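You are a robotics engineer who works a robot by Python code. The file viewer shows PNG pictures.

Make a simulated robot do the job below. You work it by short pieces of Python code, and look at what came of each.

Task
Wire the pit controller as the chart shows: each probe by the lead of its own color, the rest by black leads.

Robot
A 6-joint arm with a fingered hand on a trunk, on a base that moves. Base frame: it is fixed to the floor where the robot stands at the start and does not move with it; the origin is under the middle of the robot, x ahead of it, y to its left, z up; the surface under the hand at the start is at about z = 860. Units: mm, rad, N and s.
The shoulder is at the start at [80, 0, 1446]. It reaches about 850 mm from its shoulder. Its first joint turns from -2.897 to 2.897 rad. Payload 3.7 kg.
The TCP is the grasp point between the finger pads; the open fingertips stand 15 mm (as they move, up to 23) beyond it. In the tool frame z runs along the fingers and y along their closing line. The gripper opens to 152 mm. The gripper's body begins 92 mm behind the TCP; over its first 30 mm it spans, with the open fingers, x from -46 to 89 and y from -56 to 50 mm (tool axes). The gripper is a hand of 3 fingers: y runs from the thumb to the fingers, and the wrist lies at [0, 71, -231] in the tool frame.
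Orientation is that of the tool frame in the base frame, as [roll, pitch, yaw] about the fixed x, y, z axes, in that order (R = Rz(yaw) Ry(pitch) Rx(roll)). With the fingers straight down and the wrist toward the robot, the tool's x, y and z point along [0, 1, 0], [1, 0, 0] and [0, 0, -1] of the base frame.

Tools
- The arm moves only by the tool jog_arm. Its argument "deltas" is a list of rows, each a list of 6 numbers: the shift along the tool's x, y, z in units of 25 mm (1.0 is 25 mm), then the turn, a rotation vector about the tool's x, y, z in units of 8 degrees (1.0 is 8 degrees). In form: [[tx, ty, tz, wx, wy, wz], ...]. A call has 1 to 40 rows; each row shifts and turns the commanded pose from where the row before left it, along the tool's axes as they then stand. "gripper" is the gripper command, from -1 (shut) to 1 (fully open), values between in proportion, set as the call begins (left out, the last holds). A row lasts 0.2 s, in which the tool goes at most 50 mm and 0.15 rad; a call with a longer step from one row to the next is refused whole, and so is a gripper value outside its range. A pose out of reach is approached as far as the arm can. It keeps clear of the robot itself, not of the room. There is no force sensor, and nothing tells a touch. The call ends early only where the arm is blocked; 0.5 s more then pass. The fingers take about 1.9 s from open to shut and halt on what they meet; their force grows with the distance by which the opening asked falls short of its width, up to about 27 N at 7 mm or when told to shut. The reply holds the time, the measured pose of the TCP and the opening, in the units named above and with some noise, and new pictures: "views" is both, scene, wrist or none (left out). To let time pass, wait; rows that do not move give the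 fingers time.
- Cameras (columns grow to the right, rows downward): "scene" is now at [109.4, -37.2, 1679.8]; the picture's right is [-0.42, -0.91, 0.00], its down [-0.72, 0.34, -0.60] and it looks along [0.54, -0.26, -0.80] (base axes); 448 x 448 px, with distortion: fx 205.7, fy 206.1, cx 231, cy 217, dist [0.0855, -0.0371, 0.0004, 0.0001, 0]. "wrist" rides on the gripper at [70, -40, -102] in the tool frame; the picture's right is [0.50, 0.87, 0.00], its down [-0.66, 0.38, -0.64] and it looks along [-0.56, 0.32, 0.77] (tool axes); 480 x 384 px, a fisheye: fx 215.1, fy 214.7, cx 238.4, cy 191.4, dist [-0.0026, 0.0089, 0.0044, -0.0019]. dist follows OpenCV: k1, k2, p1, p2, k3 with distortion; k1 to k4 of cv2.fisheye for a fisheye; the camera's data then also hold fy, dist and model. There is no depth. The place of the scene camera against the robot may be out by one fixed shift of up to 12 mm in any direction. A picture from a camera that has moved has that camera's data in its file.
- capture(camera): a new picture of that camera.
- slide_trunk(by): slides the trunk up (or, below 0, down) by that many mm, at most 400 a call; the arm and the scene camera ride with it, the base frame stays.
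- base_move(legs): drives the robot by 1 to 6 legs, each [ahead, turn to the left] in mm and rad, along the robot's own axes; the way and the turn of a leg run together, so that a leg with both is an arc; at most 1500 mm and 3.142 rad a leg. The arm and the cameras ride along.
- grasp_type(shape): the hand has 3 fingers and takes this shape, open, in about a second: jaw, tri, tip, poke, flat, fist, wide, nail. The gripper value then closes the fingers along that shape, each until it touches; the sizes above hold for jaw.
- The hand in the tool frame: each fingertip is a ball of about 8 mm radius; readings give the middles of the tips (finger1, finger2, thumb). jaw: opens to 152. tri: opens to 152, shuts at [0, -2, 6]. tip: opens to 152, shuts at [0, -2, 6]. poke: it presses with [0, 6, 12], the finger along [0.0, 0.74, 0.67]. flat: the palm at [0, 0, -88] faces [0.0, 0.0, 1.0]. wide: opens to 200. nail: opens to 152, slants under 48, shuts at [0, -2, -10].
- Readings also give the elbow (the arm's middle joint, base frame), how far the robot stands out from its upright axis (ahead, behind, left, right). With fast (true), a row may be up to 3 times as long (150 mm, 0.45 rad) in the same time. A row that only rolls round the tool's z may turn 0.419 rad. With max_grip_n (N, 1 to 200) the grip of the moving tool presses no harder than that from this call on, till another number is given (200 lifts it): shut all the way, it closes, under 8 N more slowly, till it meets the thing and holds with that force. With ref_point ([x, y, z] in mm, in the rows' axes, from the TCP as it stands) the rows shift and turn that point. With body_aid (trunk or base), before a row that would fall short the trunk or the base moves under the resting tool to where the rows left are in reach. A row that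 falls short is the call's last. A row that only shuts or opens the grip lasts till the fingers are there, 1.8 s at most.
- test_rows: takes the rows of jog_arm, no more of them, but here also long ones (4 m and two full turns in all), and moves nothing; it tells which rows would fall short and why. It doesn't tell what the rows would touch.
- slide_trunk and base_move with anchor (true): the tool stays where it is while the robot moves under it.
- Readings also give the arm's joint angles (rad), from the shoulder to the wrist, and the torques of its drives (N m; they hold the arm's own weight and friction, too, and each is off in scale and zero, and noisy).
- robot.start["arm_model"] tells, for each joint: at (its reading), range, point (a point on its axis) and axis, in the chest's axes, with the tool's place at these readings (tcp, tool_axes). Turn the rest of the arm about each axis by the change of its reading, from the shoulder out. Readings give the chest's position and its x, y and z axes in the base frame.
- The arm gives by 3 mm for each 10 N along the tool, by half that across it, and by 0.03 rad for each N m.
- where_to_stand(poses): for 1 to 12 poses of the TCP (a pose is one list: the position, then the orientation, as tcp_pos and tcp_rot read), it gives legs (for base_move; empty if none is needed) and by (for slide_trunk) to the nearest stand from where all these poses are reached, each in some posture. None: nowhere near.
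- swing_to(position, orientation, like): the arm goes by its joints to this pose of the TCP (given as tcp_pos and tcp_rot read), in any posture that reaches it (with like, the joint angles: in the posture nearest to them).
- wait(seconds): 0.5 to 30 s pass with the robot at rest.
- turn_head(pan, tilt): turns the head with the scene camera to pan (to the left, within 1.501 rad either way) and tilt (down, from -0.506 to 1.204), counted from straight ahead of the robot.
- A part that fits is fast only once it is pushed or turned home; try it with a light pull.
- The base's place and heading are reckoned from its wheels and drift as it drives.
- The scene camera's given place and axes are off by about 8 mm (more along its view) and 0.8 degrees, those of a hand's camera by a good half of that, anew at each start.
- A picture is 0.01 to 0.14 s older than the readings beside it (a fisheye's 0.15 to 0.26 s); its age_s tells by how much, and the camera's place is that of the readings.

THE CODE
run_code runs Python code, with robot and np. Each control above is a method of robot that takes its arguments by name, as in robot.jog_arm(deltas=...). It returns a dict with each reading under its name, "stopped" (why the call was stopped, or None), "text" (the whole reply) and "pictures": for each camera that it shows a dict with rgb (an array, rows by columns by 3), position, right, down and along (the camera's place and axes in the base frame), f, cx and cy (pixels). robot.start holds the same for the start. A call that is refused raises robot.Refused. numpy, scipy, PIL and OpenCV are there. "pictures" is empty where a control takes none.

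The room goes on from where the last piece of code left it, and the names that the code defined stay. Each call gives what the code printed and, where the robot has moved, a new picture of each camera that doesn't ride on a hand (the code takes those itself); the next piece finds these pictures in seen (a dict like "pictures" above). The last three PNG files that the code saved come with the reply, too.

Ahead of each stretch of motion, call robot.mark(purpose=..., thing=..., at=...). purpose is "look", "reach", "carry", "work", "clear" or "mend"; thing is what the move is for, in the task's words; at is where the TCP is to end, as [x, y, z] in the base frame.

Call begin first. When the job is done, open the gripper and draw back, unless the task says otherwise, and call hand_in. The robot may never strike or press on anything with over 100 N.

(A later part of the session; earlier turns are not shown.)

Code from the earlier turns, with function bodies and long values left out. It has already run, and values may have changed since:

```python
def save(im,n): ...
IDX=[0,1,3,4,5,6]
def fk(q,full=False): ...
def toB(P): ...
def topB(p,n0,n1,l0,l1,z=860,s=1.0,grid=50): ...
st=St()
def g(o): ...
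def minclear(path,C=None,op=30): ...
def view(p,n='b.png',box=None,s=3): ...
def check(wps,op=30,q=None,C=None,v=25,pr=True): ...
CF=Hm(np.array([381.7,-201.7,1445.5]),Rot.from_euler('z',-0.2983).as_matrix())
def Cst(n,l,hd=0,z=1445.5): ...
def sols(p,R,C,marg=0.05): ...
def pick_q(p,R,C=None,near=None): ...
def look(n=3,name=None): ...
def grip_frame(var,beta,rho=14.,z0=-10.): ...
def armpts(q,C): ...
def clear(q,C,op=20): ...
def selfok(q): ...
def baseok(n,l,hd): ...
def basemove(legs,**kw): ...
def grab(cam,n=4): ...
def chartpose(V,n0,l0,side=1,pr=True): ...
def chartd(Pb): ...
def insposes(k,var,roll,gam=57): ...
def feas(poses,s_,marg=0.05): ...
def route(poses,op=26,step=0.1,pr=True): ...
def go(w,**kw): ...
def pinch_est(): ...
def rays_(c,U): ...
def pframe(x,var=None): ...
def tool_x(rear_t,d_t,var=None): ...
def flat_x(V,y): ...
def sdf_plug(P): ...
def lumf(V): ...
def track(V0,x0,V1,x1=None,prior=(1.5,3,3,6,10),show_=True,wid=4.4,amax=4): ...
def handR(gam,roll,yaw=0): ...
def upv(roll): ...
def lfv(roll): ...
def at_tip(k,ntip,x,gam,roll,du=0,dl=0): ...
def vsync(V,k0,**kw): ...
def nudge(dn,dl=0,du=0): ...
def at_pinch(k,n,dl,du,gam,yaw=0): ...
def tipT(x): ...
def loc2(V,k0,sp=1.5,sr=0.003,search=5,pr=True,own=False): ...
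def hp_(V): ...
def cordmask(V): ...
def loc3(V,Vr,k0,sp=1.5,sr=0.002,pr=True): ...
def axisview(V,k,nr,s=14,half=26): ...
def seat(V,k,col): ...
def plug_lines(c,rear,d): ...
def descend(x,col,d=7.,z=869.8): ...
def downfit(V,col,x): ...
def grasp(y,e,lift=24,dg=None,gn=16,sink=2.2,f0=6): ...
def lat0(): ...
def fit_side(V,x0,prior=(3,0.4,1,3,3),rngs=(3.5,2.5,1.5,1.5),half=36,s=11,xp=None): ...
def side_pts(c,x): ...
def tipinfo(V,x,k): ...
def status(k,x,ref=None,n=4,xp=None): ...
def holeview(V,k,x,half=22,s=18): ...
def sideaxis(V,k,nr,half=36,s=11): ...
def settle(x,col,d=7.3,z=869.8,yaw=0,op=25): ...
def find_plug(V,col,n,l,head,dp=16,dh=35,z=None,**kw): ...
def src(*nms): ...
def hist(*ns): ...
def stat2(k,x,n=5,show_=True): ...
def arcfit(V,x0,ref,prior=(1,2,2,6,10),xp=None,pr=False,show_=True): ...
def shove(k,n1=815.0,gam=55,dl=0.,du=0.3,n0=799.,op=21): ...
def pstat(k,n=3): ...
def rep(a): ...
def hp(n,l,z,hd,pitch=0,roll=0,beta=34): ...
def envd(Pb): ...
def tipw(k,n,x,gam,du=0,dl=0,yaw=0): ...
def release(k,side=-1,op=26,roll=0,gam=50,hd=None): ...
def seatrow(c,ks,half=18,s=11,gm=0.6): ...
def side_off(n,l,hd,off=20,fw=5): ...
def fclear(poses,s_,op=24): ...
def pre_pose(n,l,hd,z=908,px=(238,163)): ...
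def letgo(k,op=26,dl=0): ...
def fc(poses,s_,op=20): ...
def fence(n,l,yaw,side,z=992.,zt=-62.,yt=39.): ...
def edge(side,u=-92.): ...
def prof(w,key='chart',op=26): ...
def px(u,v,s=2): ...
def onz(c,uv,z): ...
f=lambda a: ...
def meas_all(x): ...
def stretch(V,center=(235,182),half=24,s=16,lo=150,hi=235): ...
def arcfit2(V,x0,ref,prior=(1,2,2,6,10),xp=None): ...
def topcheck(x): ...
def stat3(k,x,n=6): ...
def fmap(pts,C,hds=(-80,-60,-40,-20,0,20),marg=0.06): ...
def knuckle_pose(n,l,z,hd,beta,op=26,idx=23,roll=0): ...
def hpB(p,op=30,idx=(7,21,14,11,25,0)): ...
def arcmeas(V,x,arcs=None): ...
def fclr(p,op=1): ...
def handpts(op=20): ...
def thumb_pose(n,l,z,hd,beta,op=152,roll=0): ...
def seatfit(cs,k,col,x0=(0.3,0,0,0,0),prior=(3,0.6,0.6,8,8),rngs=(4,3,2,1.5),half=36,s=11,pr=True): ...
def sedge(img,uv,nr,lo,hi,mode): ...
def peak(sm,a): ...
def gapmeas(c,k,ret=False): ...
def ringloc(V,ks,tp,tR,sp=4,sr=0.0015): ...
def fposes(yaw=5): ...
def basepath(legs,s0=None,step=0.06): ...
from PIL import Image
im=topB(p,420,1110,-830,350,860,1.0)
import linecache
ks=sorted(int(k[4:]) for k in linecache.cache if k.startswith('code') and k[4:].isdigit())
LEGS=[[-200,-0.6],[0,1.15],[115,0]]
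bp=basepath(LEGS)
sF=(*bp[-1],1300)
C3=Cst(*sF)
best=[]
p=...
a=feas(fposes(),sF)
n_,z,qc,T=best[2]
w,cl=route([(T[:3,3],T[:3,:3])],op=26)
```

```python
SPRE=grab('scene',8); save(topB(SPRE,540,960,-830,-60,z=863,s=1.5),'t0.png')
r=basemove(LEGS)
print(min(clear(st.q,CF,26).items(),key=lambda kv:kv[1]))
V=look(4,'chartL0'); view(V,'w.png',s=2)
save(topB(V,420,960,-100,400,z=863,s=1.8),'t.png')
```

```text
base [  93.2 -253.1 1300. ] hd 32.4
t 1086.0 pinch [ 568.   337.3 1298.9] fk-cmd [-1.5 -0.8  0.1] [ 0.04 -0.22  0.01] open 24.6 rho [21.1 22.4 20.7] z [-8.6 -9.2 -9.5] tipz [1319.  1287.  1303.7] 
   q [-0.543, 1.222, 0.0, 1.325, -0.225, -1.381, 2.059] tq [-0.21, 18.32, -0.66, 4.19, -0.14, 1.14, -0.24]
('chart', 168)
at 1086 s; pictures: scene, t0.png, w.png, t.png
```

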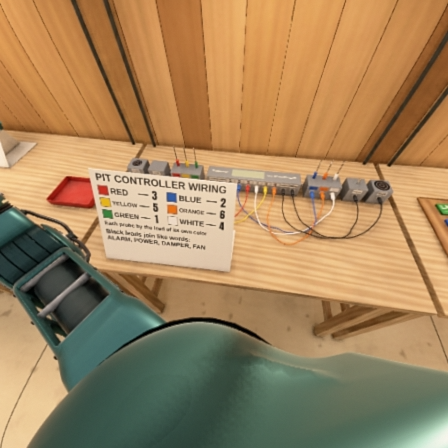

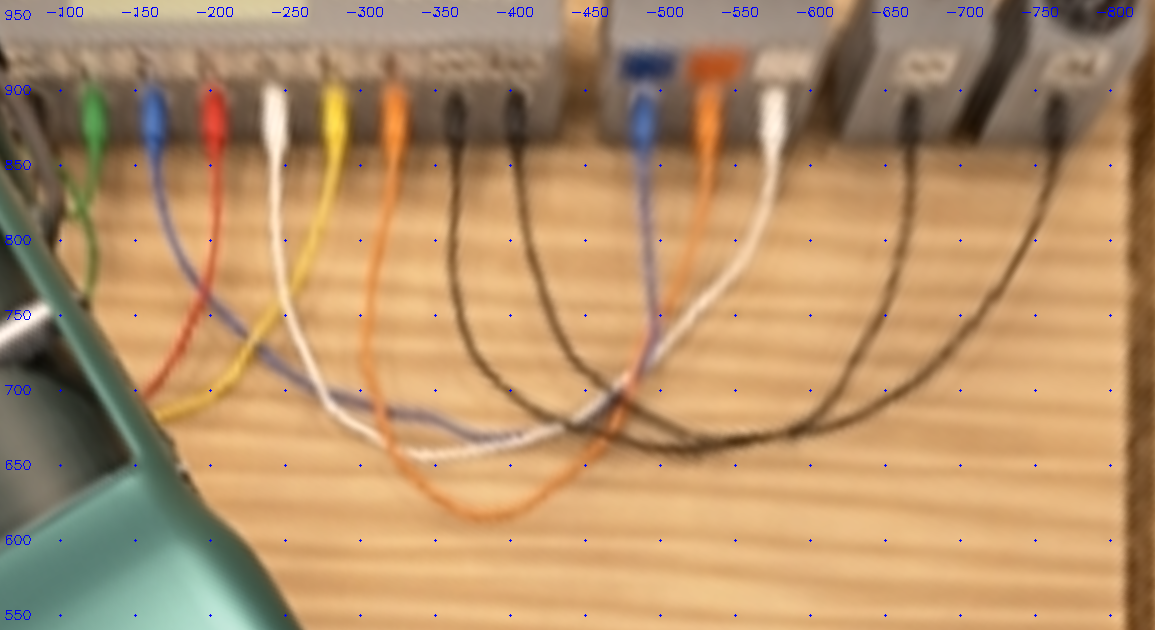

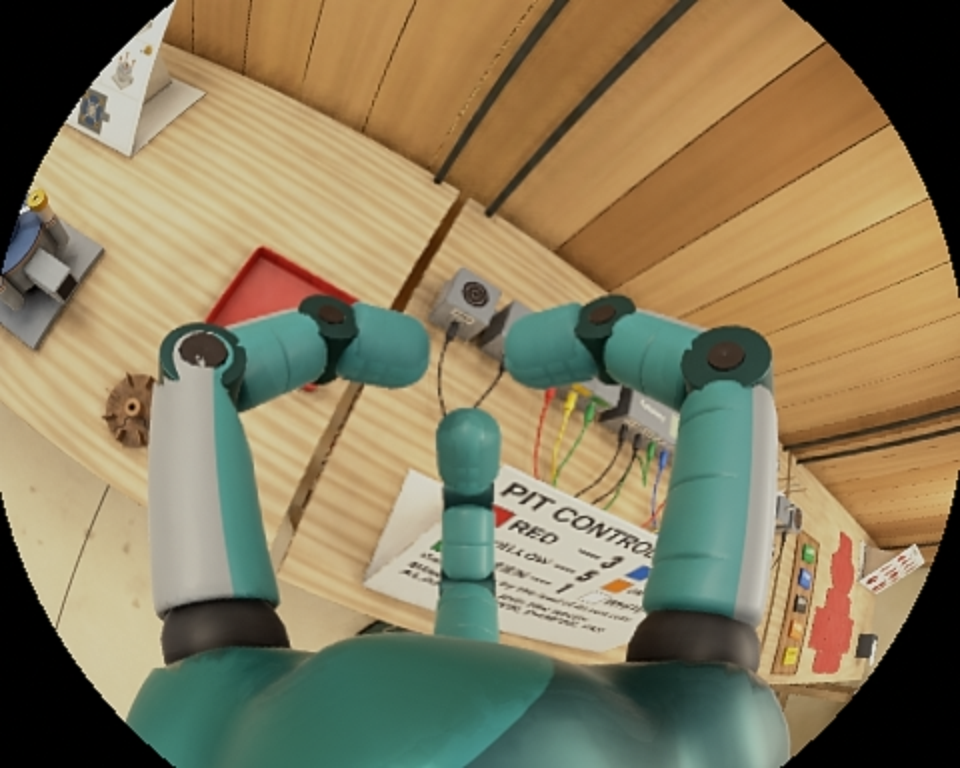

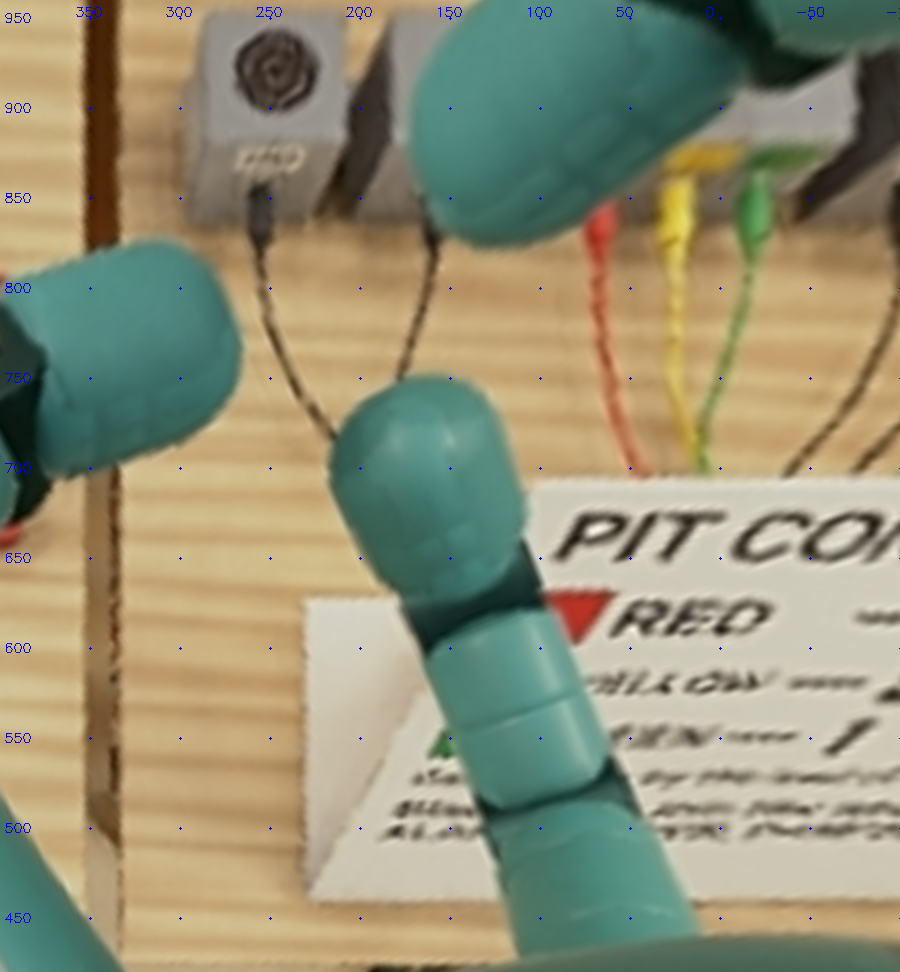

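```python
save(topB(V,380,1000,150,850,z=863,s=1.3),'t.png')
pre=fence(536,272,5,-1)
w,cl=route([fence(535,275,5,-1,1130),pre],op=26); print(prof(w))
A,ra,T=armpts(pick_q(*pre),CF); hpz=handpts(26); P=toB(np.vstack([hpz[:,:3]@T[:3,:3].T+T[:3,3],A])); rad=np.r_[hpz[:,3],ra]
print('lowest',(P[:,2]-rad).min().round(),'at',P[(P[:,2]-rad).argmin()].round())
k=(P[:,1]+rad>340)&(P[:,0]+rad>420); print('over the next bench: lowest',(P[k,2]-rad[k]).min().round(),'l max',(P[k,1]+rad[k]).max().round(),'n max',(P[k,0]+rad[k]).max().round())
a=feas(fposes(),(93.2,-253.1,32.4,1300)); print([q[IDX].round(2).tolist() for q in a[0]],a[1:])
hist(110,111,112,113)
```

```text
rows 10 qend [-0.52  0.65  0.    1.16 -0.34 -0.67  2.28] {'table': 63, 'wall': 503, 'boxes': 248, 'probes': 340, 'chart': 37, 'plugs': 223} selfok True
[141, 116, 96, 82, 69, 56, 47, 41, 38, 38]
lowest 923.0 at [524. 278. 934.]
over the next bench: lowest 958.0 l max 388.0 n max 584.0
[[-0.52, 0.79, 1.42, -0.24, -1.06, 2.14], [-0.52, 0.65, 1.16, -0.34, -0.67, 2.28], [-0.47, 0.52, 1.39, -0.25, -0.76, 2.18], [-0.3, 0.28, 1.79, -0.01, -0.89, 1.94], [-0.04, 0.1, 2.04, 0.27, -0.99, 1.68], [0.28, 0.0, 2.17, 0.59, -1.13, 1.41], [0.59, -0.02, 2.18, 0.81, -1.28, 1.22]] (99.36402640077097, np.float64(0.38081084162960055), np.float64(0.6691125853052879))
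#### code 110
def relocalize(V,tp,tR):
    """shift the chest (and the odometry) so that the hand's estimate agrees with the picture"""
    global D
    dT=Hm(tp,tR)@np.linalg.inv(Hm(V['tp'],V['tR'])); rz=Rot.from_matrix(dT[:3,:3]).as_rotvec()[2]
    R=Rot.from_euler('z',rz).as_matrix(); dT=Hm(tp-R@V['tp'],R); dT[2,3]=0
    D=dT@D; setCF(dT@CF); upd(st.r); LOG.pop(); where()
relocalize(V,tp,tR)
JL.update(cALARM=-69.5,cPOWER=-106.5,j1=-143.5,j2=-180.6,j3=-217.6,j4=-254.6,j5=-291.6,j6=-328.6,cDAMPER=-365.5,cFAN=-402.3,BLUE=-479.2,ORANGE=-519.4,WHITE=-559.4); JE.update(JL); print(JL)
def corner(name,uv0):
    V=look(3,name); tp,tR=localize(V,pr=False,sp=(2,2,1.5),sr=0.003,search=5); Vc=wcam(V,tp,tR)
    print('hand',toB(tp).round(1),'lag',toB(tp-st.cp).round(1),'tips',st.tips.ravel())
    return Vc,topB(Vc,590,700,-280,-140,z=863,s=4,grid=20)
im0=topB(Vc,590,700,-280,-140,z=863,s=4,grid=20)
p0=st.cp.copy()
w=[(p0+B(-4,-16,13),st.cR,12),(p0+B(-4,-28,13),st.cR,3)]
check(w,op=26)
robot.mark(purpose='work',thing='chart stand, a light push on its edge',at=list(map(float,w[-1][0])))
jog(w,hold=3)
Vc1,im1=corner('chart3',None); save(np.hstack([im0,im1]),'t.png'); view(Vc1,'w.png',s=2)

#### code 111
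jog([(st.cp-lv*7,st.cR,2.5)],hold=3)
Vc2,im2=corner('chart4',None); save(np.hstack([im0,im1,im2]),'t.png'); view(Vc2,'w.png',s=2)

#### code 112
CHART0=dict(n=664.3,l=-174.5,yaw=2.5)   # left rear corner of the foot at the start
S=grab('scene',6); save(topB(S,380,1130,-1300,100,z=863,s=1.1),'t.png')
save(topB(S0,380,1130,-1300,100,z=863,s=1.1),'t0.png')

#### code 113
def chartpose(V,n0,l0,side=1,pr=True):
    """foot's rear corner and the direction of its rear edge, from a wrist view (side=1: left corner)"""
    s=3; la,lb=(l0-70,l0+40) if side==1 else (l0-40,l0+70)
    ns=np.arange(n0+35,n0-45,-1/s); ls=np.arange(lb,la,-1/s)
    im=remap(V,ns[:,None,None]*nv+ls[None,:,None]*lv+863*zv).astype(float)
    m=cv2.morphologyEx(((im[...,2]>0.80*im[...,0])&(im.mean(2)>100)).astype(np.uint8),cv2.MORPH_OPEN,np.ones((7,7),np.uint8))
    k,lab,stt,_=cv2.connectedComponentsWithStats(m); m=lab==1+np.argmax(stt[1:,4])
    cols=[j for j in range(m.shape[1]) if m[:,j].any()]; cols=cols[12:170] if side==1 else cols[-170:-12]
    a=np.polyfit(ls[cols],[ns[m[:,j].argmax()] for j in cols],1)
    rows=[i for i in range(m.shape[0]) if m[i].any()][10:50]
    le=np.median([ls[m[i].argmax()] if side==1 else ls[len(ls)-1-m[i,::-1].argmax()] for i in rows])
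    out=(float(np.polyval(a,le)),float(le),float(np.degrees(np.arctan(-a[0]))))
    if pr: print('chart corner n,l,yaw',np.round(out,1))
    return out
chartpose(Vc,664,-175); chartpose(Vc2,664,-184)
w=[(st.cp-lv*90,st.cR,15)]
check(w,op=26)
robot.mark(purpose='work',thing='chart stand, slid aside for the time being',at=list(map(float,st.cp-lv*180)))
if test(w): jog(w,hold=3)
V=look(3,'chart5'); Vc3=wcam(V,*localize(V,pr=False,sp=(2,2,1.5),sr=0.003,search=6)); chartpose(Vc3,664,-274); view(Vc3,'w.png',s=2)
at 1086 s; pictures: t.png
```

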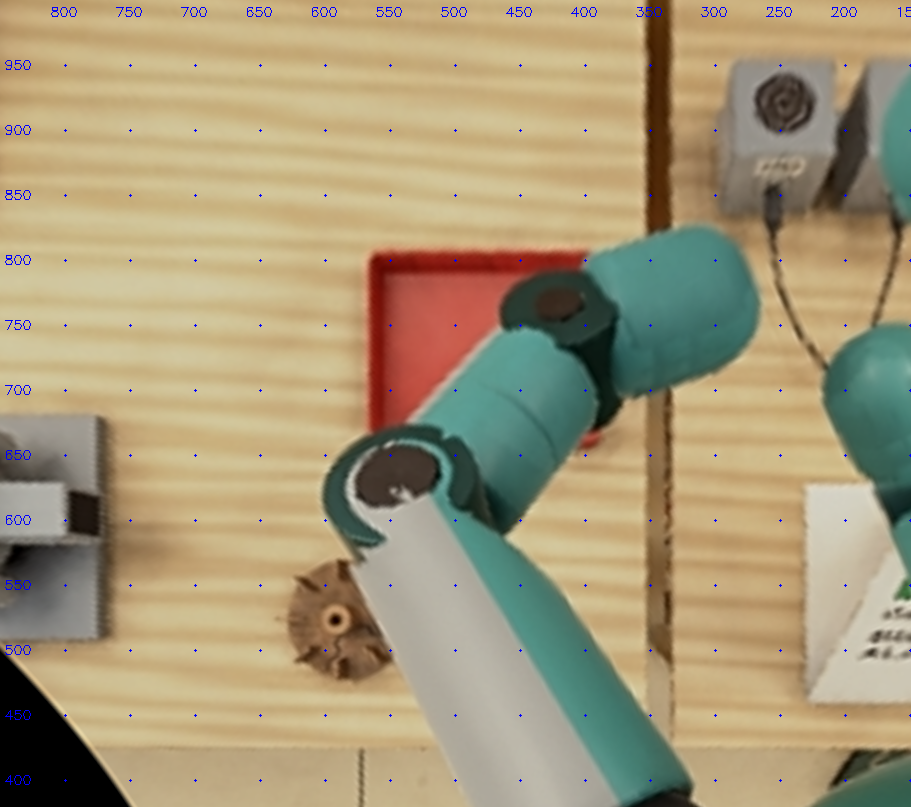

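```python
pre=fence(536,268,3,-1)
w,cl=route([fence(535,275,4,-1,1130),pre],op=26)
robot.mark(purpose='reach',thing='left edge of the chart stand',at=list(map(float,pre[0])))
if min(cl.values())>20 and go(w,hold=2):
    V=look(4,'chartL1'); view(V,'w.png',s=2)
    try: chartpose(V,628,231)
    except Exception as ex: print(ex)
    save(topB(V,540,900,-20,340,z=863,s=2.5,grid=20),'t.png')
```

```text
rows 10 qend [-0.52  0.65  0.    1.16 -0.39 -0.68  2.34] {'table': 63, 'wall': 503, 'boxes': 247, 'probes': 337, 'chart': 34, 'plugs': 221} selfok True
test(10 rows): every row is in reach
t 1088.8 pinch [576.  311.7 959.1] fk-cmd [ 0.2 -1.  -1.7] [-0.07 -0.1  -0.08] open 24.6 rho [21.1 22.4 20.7] z [-8.6 -9.2 -9.5] tipz [979.2 947.2 963.9] 
   q [-0.522, 0.644, 0.0, 1.159, -0.401, -0.679, 2.347] tq [-0.01, 15.87, -0.68, 5.48, -0.33, 1.01, -0.3]
chart corner n,l,yaw [629.1 230.3  -0. ]
at 1089 s; pictures: scene, w.png, t.png
```

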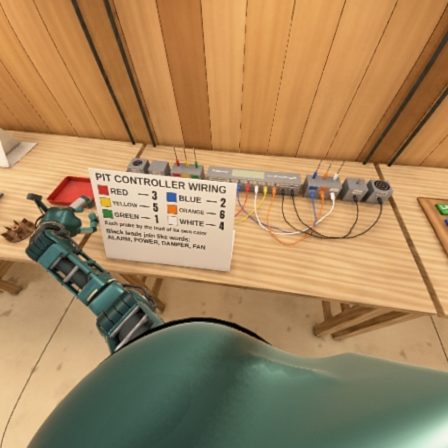

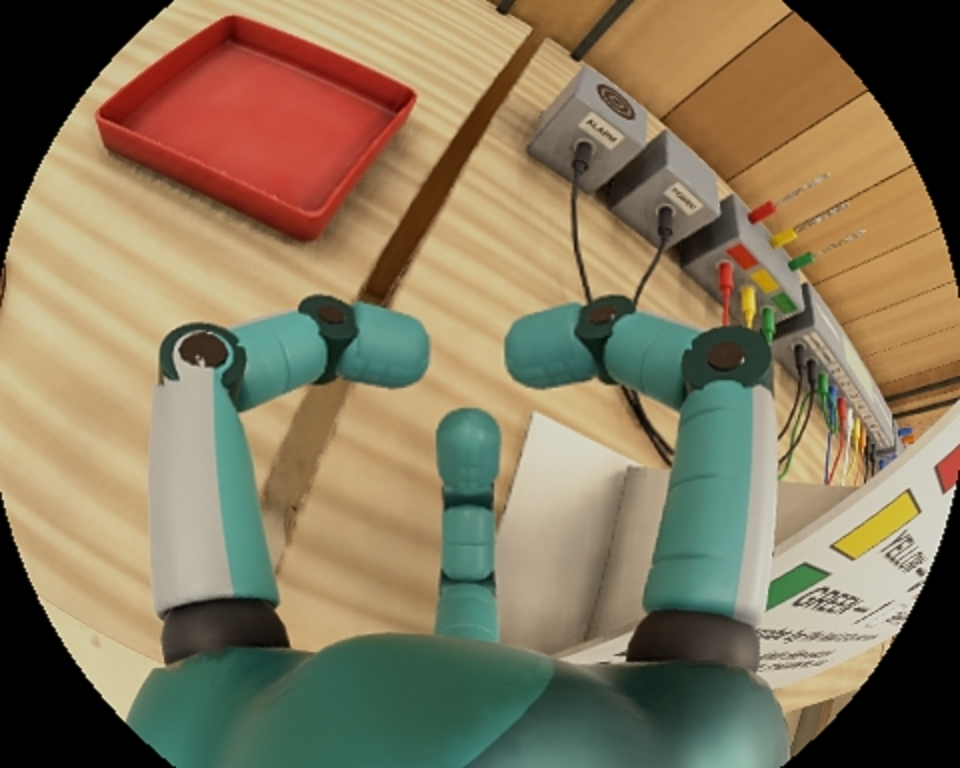

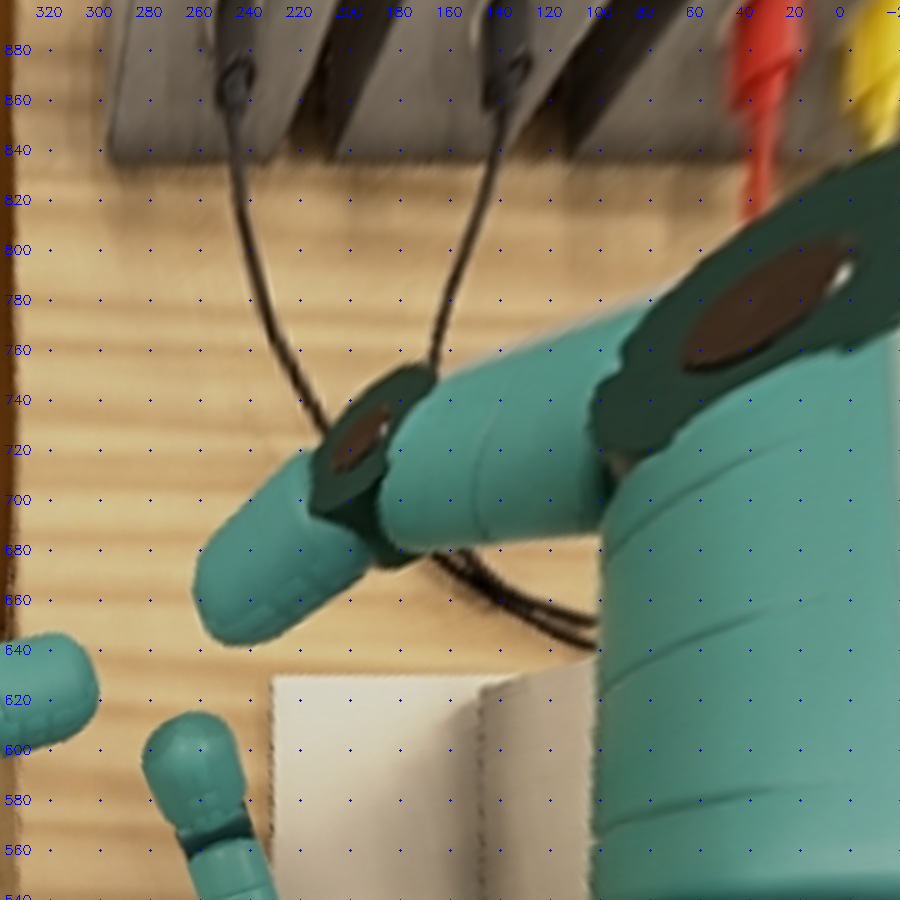

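```python
w=[fence(536,238,3,-1)+(15,),fence(536,222,3,-1)+(4,),fence(542,100,2.5,-1)+(15,)]
bad,path=check(w,op=26); print(all(selfok(q) for q in path))
robot.mark(purpose='work',thing='chart stand, slid back to where it stood',at=list(map(float,fence(558,-176,2.5,-1)[0])))
if go(w,hold=1):
    V=look(3,'chartL2'); view(V,'w.png',s=2)
    try: chartpose(V,635,103)
    except Exception as ex: print(ex)
    S=grab('scene',8); save(topB(S,420,960,-830,200,z=863,s=1.2),'t0.png')
```

```text
ik err 0.0000 margins [2.36 1.4  0.72 2.51 1.1  0.7 ] maxstep 0.1 qend [-0.29  0.24  0.    1.85 -0.05 -0.91  1.97] {'table': 63, 'wall': 499, 'boxes': 241, 'probes': 274, 'chart': -13, 'plugs': 214}
True
test(16 rows): every row is in reach
t 1092.4 pinch [582.3 144.5 961. ] fk-cmd [0.1 0.2 0.3] [ 0.04 -0.06 -0.08] open 25.5 rho [21.5 20.9 20.7] z [-10.6  -9.8  -9.5] tipz [982.7 951.  965.9] 
   q [-0.291, 0.243, 0.0, 1.845, -0.052, -0.909, 1.974] tq [0.31, 11.0, -0.69, 4.85, -0.14, 1.18, -0.28]
chart corner n,l,yaw [628.8 106.    2.4]
at 1092 s; pictures: scene, w.png, t0.png
```

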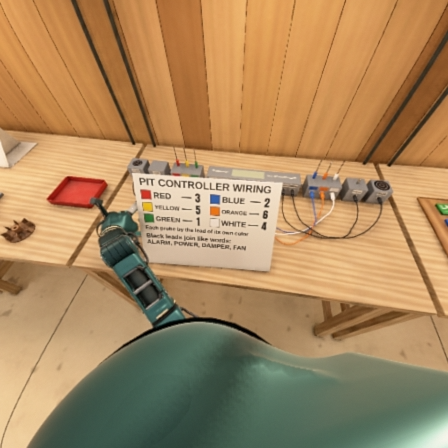

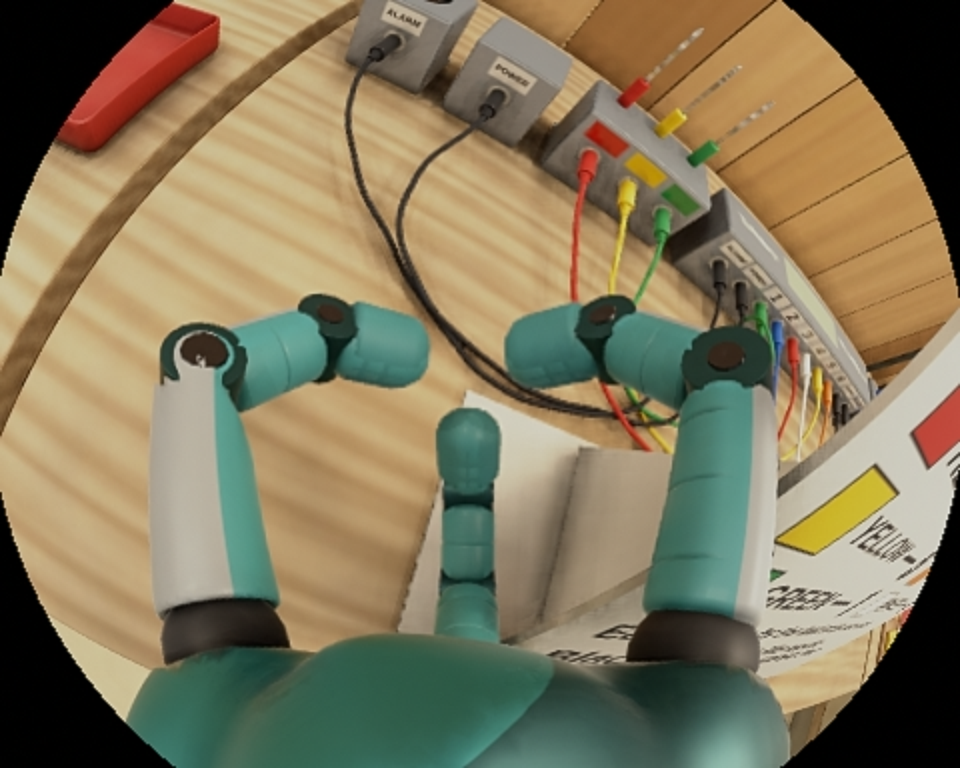

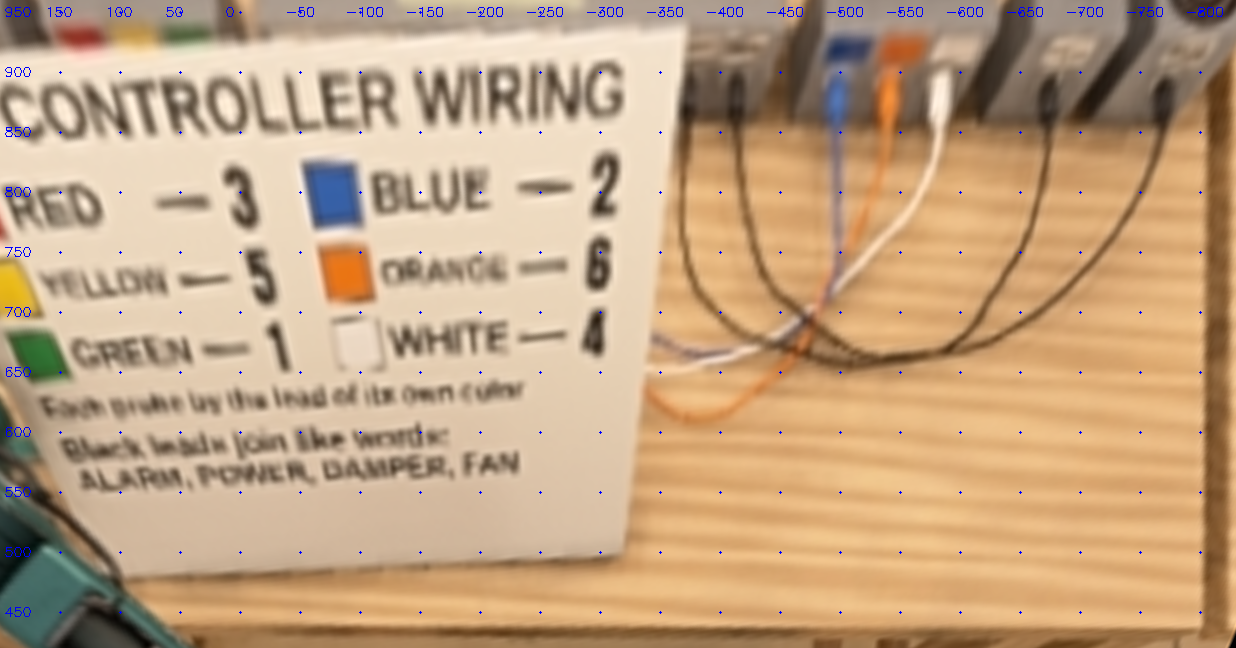

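```python
w=[fence(548,-30,2.5,-1)+(13,)]
bad,path=check(w,op=26); print(all(selfok(q) for q in path))
if go(w,hold=1):
    V=look(3,'chartL3'); view(V,'w.png',s=2)
    try: chartpose(V,635,-25)
    except Exception as ex: print(ex)
    S=grab('scene',8); save(topB(S,420,960,-830,200,z=863,s=1.2),'t0.png')
```

```text
ik err 0.0000 margins [2.62 1.18 0.43 2.55 0.99 1.08] maxstep 0.07 qend [ 0.04  0.03  0.    2.13  0.31 -1.02  1.65] {'table': 63, 'wall': 493, 'boxes': 236, 'probes': 268, 'chart': -13, 'plugs': 207}
True
test(11 rows): every row is in reach
t 1095.0 pinch [586.9  13.9 960.4] fk-cmd [-1.2 -0.4 -0.3] [ 0.01 -0.03 -0.1 ] open 26.2 rho [21.5 20.9 20.7] z [-10.6  -9.8  -9.5] tipz [982.1 950.4 965.3] 
   q [0.033, 0.024, 0.0, 2.136, 0.304, -1.018, 1.653] tq [-0.4, 7.88, -0.7, 5.16, -0.01, 1.17, -0.23]
chart corner n,l,yaw [630.8 -46.5   1.5]
at 1095 s; pictures: scene, w.png, t0.png
```

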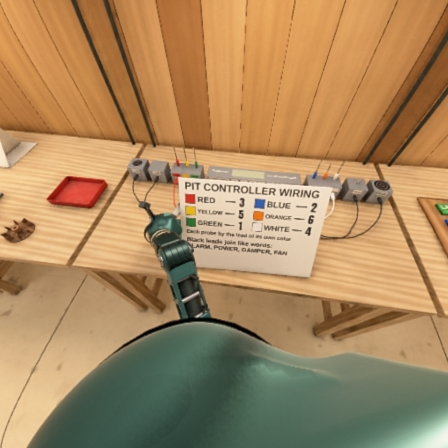

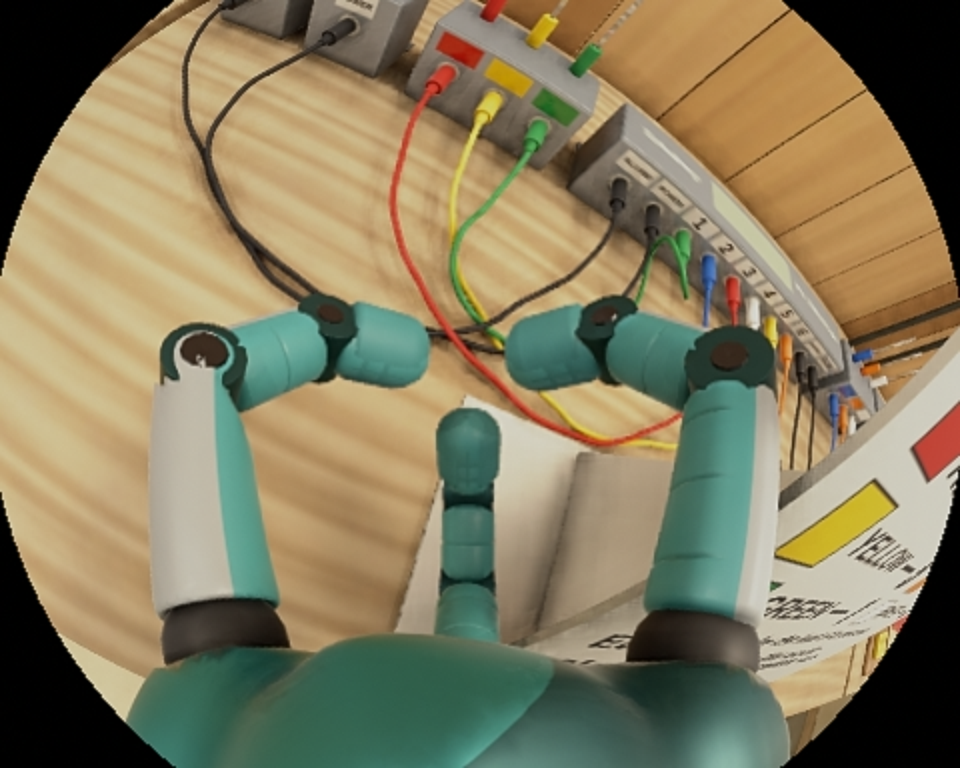

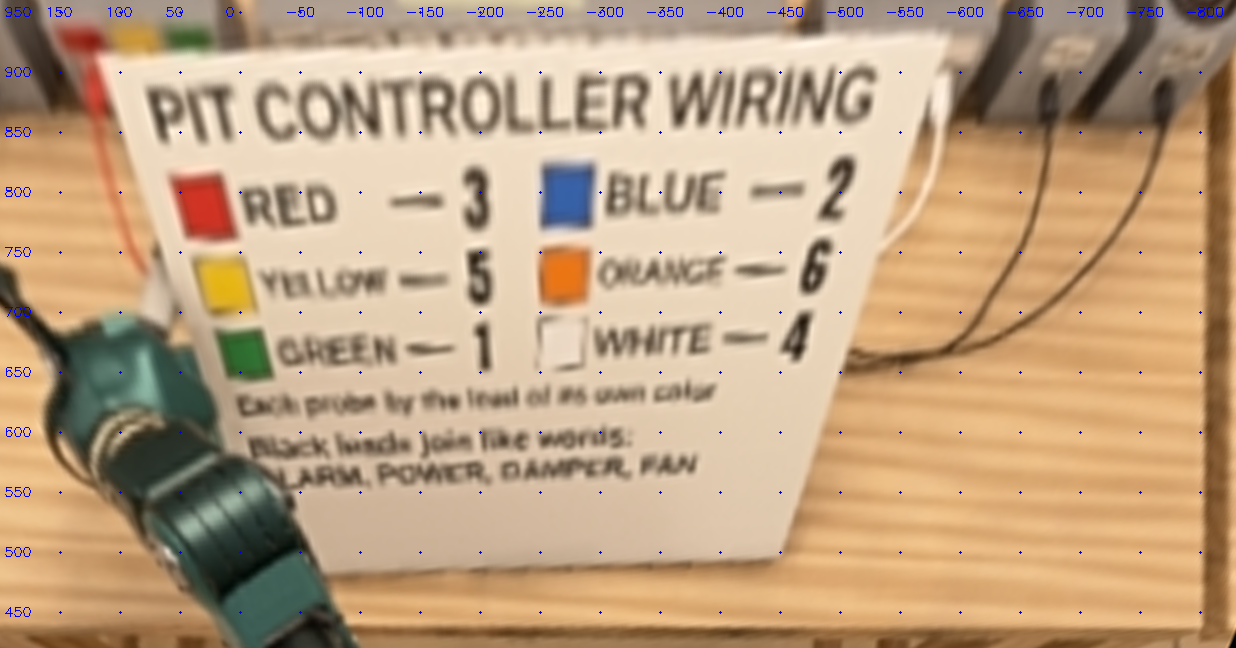

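```python
w=[fence(554,-80,5.5,-1)+(12,),fence(565,-165,4.5,-1)+(12,),fence(567,-181,4,-1)+(6,)]
bad,path=check(w,op=26); print(all(selfok(q) for q in path))
if all(selfok(q) for q in path) and go(w,hold=2):
    V=look(6,'chartL4'); view(V,'w.png',s=2)
    save(topB(V,560,900,-380,-60,z=863,s=2.8,grid=20),'t.png')
    S=grab('scene',8); save(topB(S,420,960,-830,200,z=863,s=1.2),'t0.png')
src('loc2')
```

```text
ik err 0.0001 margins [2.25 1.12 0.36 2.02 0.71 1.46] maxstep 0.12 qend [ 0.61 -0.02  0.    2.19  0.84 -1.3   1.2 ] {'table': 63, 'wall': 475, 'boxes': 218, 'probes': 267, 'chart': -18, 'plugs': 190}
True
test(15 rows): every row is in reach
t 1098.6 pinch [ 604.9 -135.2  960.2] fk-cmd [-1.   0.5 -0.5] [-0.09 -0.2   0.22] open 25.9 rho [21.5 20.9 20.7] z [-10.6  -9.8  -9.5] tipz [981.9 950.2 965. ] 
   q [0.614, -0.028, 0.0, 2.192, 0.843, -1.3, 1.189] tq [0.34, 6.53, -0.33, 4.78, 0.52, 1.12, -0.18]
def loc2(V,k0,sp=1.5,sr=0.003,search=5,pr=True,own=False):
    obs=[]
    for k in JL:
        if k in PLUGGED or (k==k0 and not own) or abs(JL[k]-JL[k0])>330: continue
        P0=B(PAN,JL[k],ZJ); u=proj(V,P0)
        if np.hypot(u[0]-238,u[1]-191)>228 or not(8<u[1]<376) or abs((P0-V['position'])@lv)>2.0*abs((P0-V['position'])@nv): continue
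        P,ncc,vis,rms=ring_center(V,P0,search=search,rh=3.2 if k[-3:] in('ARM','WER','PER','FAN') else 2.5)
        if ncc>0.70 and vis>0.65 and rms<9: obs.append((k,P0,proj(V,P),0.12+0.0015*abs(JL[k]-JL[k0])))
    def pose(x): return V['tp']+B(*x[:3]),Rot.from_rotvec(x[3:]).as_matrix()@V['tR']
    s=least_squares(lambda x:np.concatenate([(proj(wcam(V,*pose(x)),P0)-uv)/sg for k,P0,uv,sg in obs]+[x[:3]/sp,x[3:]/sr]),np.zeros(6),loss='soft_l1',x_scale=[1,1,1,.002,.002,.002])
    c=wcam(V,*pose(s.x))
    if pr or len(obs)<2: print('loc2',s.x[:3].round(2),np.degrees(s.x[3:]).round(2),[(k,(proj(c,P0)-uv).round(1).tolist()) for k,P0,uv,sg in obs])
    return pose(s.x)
at 1099 s; pictures: scene, w.png, t.png, t0.png
```

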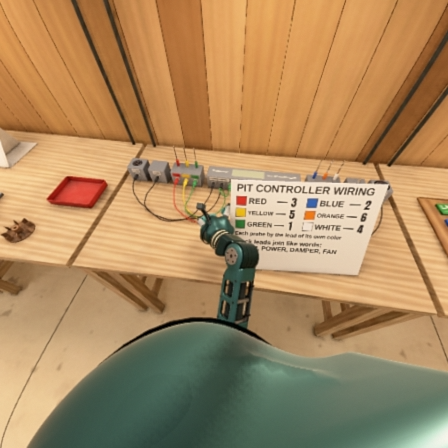

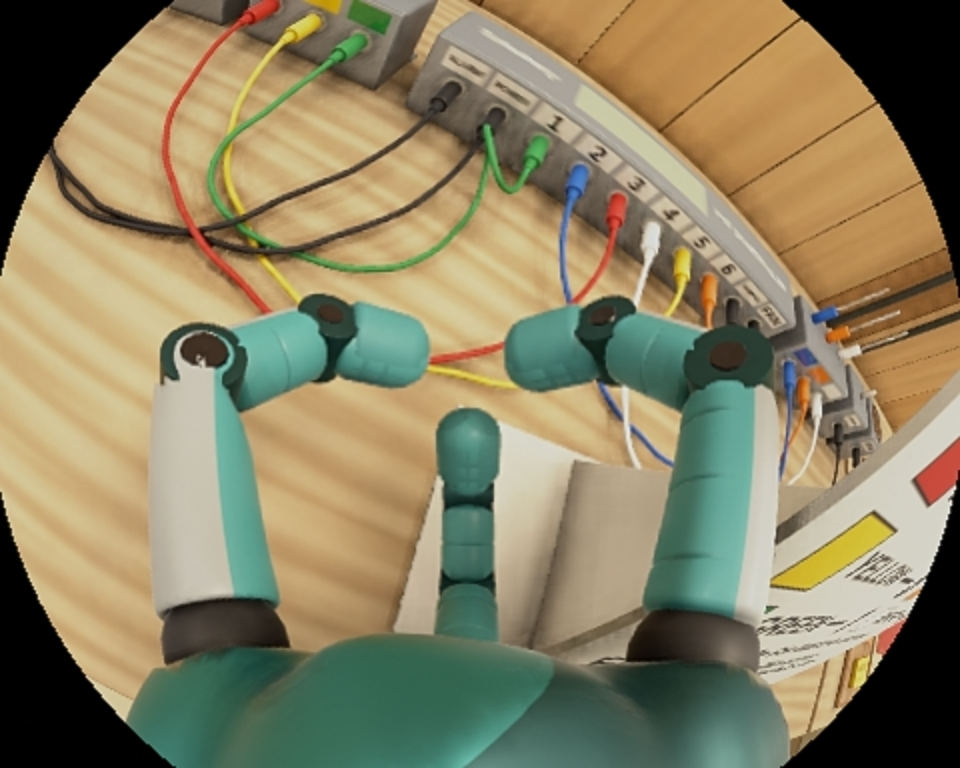

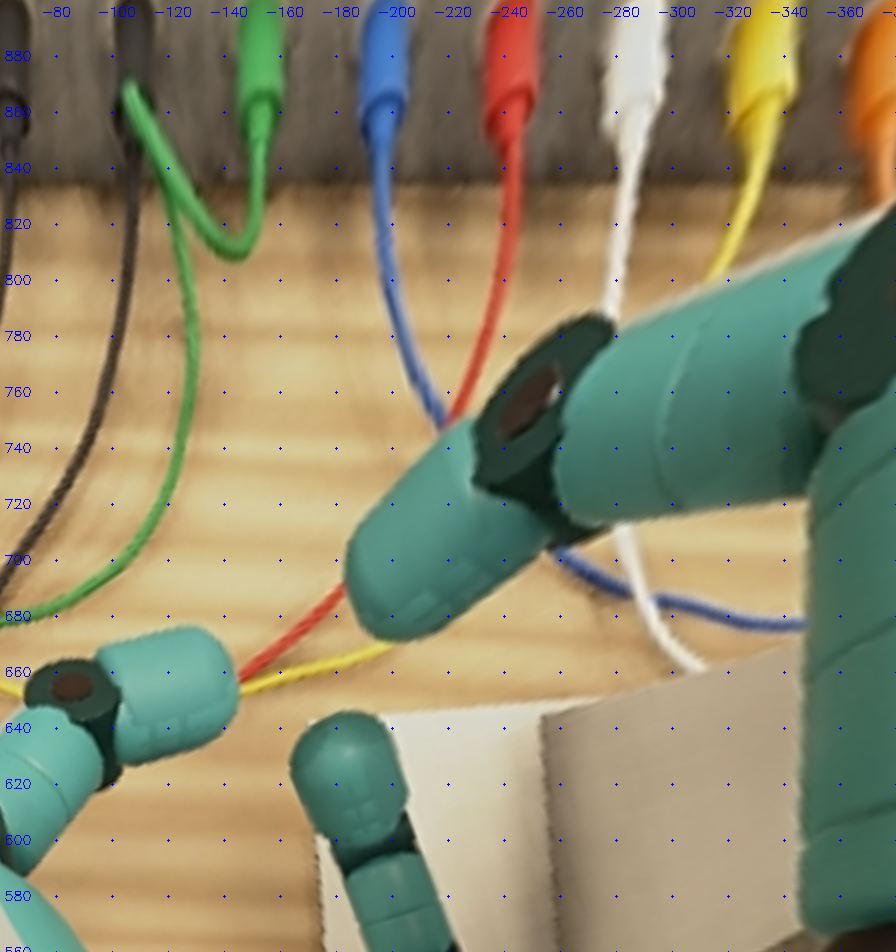

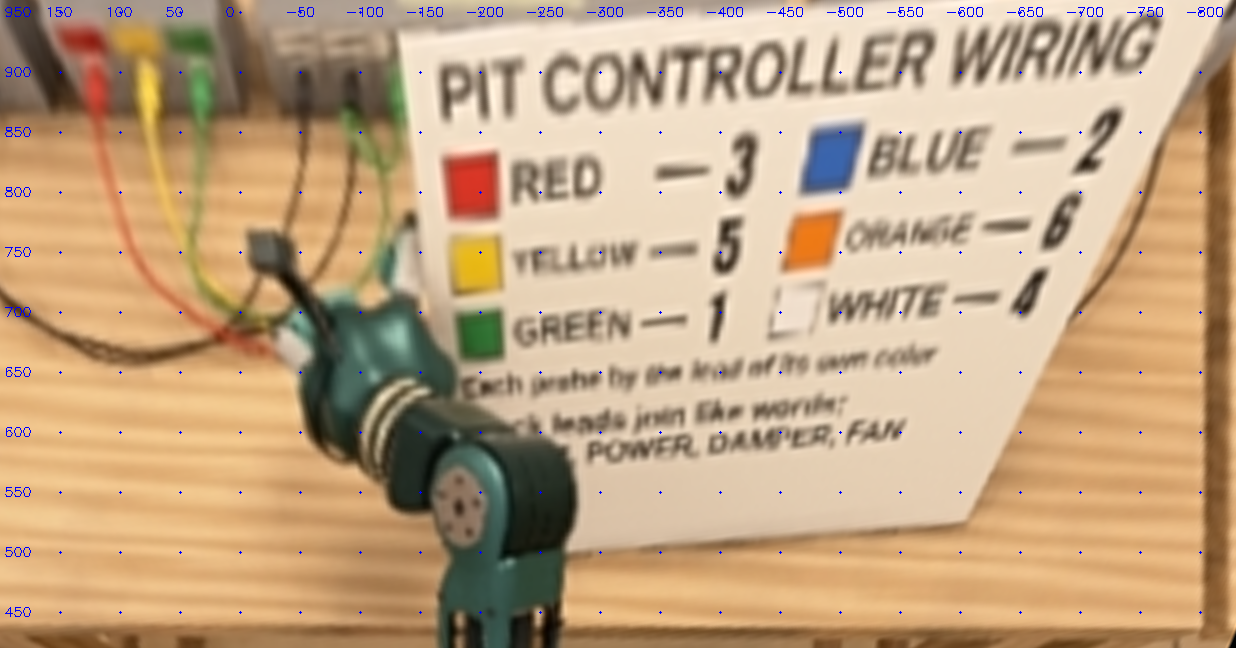

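```python
CHP=dict(n=644.,l=-170.,yaw=4.)
VAR='f1'; ROLL=0
hv=at_pinch('GREEN',787,-2,40,44)
print([(q[IDX].round(2).tolist(),bool(selfok(q))) for q in sols(*hv,CF,0.03)])
for k in('YELLOW','RED'):
    print(k,[[(q[IDX].round(2).tolist(),bool(selfok(q)),min(clear(q,CF,9).items(),key=lambda kv:kv[1])) for q in sols(*at_pinch(k,n_,0,du,44),CF,0.03)] for n_,du in((797,25),(803,3))])
for mid in([fence(570,-120,4,-1,1000),hv],[fence(570,-140,4,-1,1000),fence(620,-50,4,-1,1030),hv]):
    w,cl=route(mid,op=26); print(prof(w)); print([tuple(toB(p+R@grip_frame(VAR,0)[0]).round().astype(int).tolist()) for p,R,_ in w])
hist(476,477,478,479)
```

```text
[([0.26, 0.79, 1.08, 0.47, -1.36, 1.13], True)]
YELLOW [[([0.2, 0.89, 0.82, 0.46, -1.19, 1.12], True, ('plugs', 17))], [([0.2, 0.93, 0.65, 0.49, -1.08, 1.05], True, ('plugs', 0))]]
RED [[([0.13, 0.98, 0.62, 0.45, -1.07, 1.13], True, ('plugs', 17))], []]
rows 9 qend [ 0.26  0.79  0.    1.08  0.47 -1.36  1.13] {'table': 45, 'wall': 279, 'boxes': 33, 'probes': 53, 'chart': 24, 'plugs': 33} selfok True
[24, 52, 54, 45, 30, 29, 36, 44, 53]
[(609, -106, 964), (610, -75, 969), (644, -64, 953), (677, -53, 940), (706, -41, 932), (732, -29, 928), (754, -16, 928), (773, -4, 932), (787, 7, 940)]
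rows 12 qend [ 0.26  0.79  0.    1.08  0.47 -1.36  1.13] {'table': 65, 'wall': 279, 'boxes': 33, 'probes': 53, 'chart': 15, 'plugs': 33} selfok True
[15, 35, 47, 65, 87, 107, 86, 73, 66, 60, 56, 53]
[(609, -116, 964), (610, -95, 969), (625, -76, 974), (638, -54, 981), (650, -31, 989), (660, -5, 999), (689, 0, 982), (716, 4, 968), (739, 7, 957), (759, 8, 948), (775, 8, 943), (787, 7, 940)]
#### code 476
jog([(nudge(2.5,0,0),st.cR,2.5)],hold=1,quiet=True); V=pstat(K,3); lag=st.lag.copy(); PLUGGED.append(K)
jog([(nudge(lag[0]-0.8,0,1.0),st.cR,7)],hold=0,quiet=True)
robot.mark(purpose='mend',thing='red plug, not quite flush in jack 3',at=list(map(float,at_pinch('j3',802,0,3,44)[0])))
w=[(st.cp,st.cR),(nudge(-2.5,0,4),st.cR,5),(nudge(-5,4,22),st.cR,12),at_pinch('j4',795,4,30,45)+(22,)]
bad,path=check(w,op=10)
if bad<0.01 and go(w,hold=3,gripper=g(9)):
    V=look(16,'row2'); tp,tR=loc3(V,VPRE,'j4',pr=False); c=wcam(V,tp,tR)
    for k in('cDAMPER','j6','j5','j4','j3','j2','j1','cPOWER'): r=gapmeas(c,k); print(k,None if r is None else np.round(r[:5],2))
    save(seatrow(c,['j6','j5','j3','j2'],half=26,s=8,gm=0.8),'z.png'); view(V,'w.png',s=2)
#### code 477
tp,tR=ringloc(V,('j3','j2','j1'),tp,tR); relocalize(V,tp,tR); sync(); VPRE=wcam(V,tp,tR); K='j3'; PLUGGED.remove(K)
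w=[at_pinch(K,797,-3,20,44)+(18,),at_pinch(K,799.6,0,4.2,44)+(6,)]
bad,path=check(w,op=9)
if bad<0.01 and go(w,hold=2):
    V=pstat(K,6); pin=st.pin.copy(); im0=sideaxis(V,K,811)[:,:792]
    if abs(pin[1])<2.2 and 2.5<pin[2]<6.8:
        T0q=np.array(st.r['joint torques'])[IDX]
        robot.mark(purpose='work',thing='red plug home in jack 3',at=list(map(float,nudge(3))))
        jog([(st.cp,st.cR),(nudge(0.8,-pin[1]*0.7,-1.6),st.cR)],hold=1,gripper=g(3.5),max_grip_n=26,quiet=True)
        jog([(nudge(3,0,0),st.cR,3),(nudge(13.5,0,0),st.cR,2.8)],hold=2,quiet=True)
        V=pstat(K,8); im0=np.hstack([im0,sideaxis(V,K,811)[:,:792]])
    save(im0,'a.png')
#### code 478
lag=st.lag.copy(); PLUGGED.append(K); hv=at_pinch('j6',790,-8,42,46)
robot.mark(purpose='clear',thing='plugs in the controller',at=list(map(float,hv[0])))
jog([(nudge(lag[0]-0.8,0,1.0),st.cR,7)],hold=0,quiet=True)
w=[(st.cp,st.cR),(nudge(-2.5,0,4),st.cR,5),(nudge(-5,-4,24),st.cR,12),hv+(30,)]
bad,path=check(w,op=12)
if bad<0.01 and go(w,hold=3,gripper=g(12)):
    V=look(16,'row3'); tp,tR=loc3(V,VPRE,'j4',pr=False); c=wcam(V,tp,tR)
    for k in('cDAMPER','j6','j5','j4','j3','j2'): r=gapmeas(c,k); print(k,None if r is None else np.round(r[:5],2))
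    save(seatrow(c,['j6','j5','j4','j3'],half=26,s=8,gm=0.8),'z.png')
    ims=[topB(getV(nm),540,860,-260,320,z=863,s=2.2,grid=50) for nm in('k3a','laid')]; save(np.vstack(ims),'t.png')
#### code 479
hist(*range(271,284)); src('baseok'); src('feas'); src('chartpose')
at 1099 s; pictures: none, as the robot has not moved
```

```python
for d in(60,90,120):
    bp=basepath([[d,0]]); s_=(*bp[-1],1300); C=Cst(*s_); print(d,np.round(s_,1),all(baseok(*b) for b in bp))
    for k in('YELLOW','RED'):
        print('  ',k,[[(q[IDX].round(2).tolist(),bool(selfok(q)),clear(q,C,9)['chart']) for q in sols(*at_pinch(k,n_,0,du,44),C,0.03)] for n_,du in((797,25),(820,3))])
    print('   hv',[(q[IDX].round(2).tolist(),bool(selfok(q)),clear(q,C,9)['chart']) for q in sols(*hv,C,0.03)])
    for ps_ in(fence(570,-120,4,-1,1010),):
        q=pick_q(*ps_); print('   carry',q[IDX].round(2),minclear([q],C,26),toB((C@fk(q))[:3,3]).round())
```

```text
60 [ 143.9 -221.    32.4 1300. ] True
   YELLOW [[([0.22, 0.65, 1.29, 0.44, -1.41, 1.21], True, 74)], [([0.24, 0.72, 1.08, 0.46, -1.29, 1.13], True, 68)]]
   RED [[([0.15, 0.7, 1.19, 0.41, -1.34, 1.25], True, 96)], [([0.16, 0.78, 0.97, 0.44, -1.21, 1.17], True, 91)]]
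   hv [([0.3, 0.6, 1.45, 0.48, -1.54, 1.19], True, 53)]
   carry [ 0.38  0.02  2.22  0.64 -1.23  1.39] {'table': 81, 'wall': 421, 'boxes': 172, 'probes': 207, 'chart': 73, 'plugs': 152} [671. -45. 979.]
90 [ 169.2 -204.9   32.4 1300. ] True
   YELLOW [[([0.23, 0.56, 1.46, 0.44, -1.49, 1.23], True, 71)], [([0.25, 0.61, 1.28, 0.46, -1.38, 1.16], True, 65)]]
   RED [[([0.16, 0.61, 1.38, 0.41, -1.43, 1.28], True, 93)], [([0.17, 0.66, 1.19, 0.43, -1.31, 1.21], True, 88)]]
   hv [([0.32, 0.52, 1.6, 0.49, -1.61, 1.21], True, 51)]
   carry [ 0.38  0.02  2.22  0.64 -1.23  1.39] {'table': 81, 'wall': 396, 'boxes': 149, 'probes': 178, 'chart': 68, 'plugs': 132} [697. -29. 979.]
120 [ 194.6 -188.9   32.4 1300. ] True
   YELLOW [[([0.25, 0.48, 1.61, 0.45, -1.56, 1.24], True, 70)], [([0.27, 0.52, 1.45, 0.46, -1.45, 1.18], True, 65)]]
   RED [[([0.17, 0.52, 1.54, 0.41, -1.5, 1.3], True, 91)], [([0.18, 0.56, 1.37, 0.42, -1.39, 1.23], True, 86)]]
   hv [([0.34, 0.44, 1.74, 0.5, -1.67, 1.22], True, 51)]
   carry [ 0.38  0.02  2.22  0.64 -1.23  1.39] {'table': 81, 'wall': 371, 'boxes': 126, 'probes': 149, 'chart': 61, 'plugs': 112} [722. -13. 979.]
at 1099 s; pictures: none, as the robot has not moved
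```

```python
off=fence(570,-130,4,-1,1005)
robot.mark(purpose='clear',thing='chart stand, back in its place',at=list(map(float,off[0])))
w=[fence(567,-168,4,-1,994)+(12,),off+(25,)]
if go(w,hold=0):
    V=look(3,'chartL5')
    try: chartpose(V,644,-170)
    except Exception as ex: print(ex)
    robot.mark(purpose='reach',thing='yellow plug in the YELLOW probe jack, not quite flush',at=list(map(float,at_pinch('YELLOW',799.6,0,4.2,44)[0])))
    r=basemove([[90,0]])
    if not r['stopped']:
        hv=at_pinch('GREEN',783,-2,42,44)
        w,cl=route([hv],op=18); print([tuple(toB(p+R@grip_frame(VAR,0)[0]).round().astype(int).tolist()) for p,R,_ in w])
        V=look(3,'beforehv'); view(V,'w.png',s=2)
```

```text
test(4 rows): every row is in reach
t 1100.1 pinch [607.6 -85.3 973.2] fk-cmd [-1.4 -0.6 -0.5] [ 0.02 -0.18  0.23] open 26.0 rho [22.  20.9 20.7] z [-10.4  -9.8  -9.5] tipz [995.1 963.2 978.1] 
   q [0.426, 0.005, 0.0, 2.21, 0.688, -1.229, 1.344] tq [0.33, 6.08, -0.44, 4.44, 0.46, 0.96, -0.24]
chart corner n,l,yaw [ 642.8 -171.3    4.8]
base [ 169.7 -206.9 1300. ] hd 32.3
t 1101.8 pinch [684.  -39.2 973.8] fk-cmd [-1.6 -0.3  0.1] [ 0.2  -0.22 -0.21] open 26.0 rho [22.  20.9 20.7] z [-10.4  -9.8  -9.5] tipz [995.6 963.8 978.7] 
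   q [0.421, 0.003, 0.0, 2.213, 0.679, -1.222, 1.353] tq [-0.25, 6.97, -0.84, 5.11, 0.5, 1.03, -0.24]
rows 5 qend [ 0.31  0.51  0.    1.63  0.48 -1.62  1.22] {'table': 61, 'wall': 286, 'boxes': 39, 'probes': 60, 'chart': 36, 'plugs': 36} selfok True
[(710, -29, 959), (732, -20, 948), (752, -10, 942), (769, -1, 939), (783, 7, 942)]
at 1102 s; pictures: scene, w.png
```

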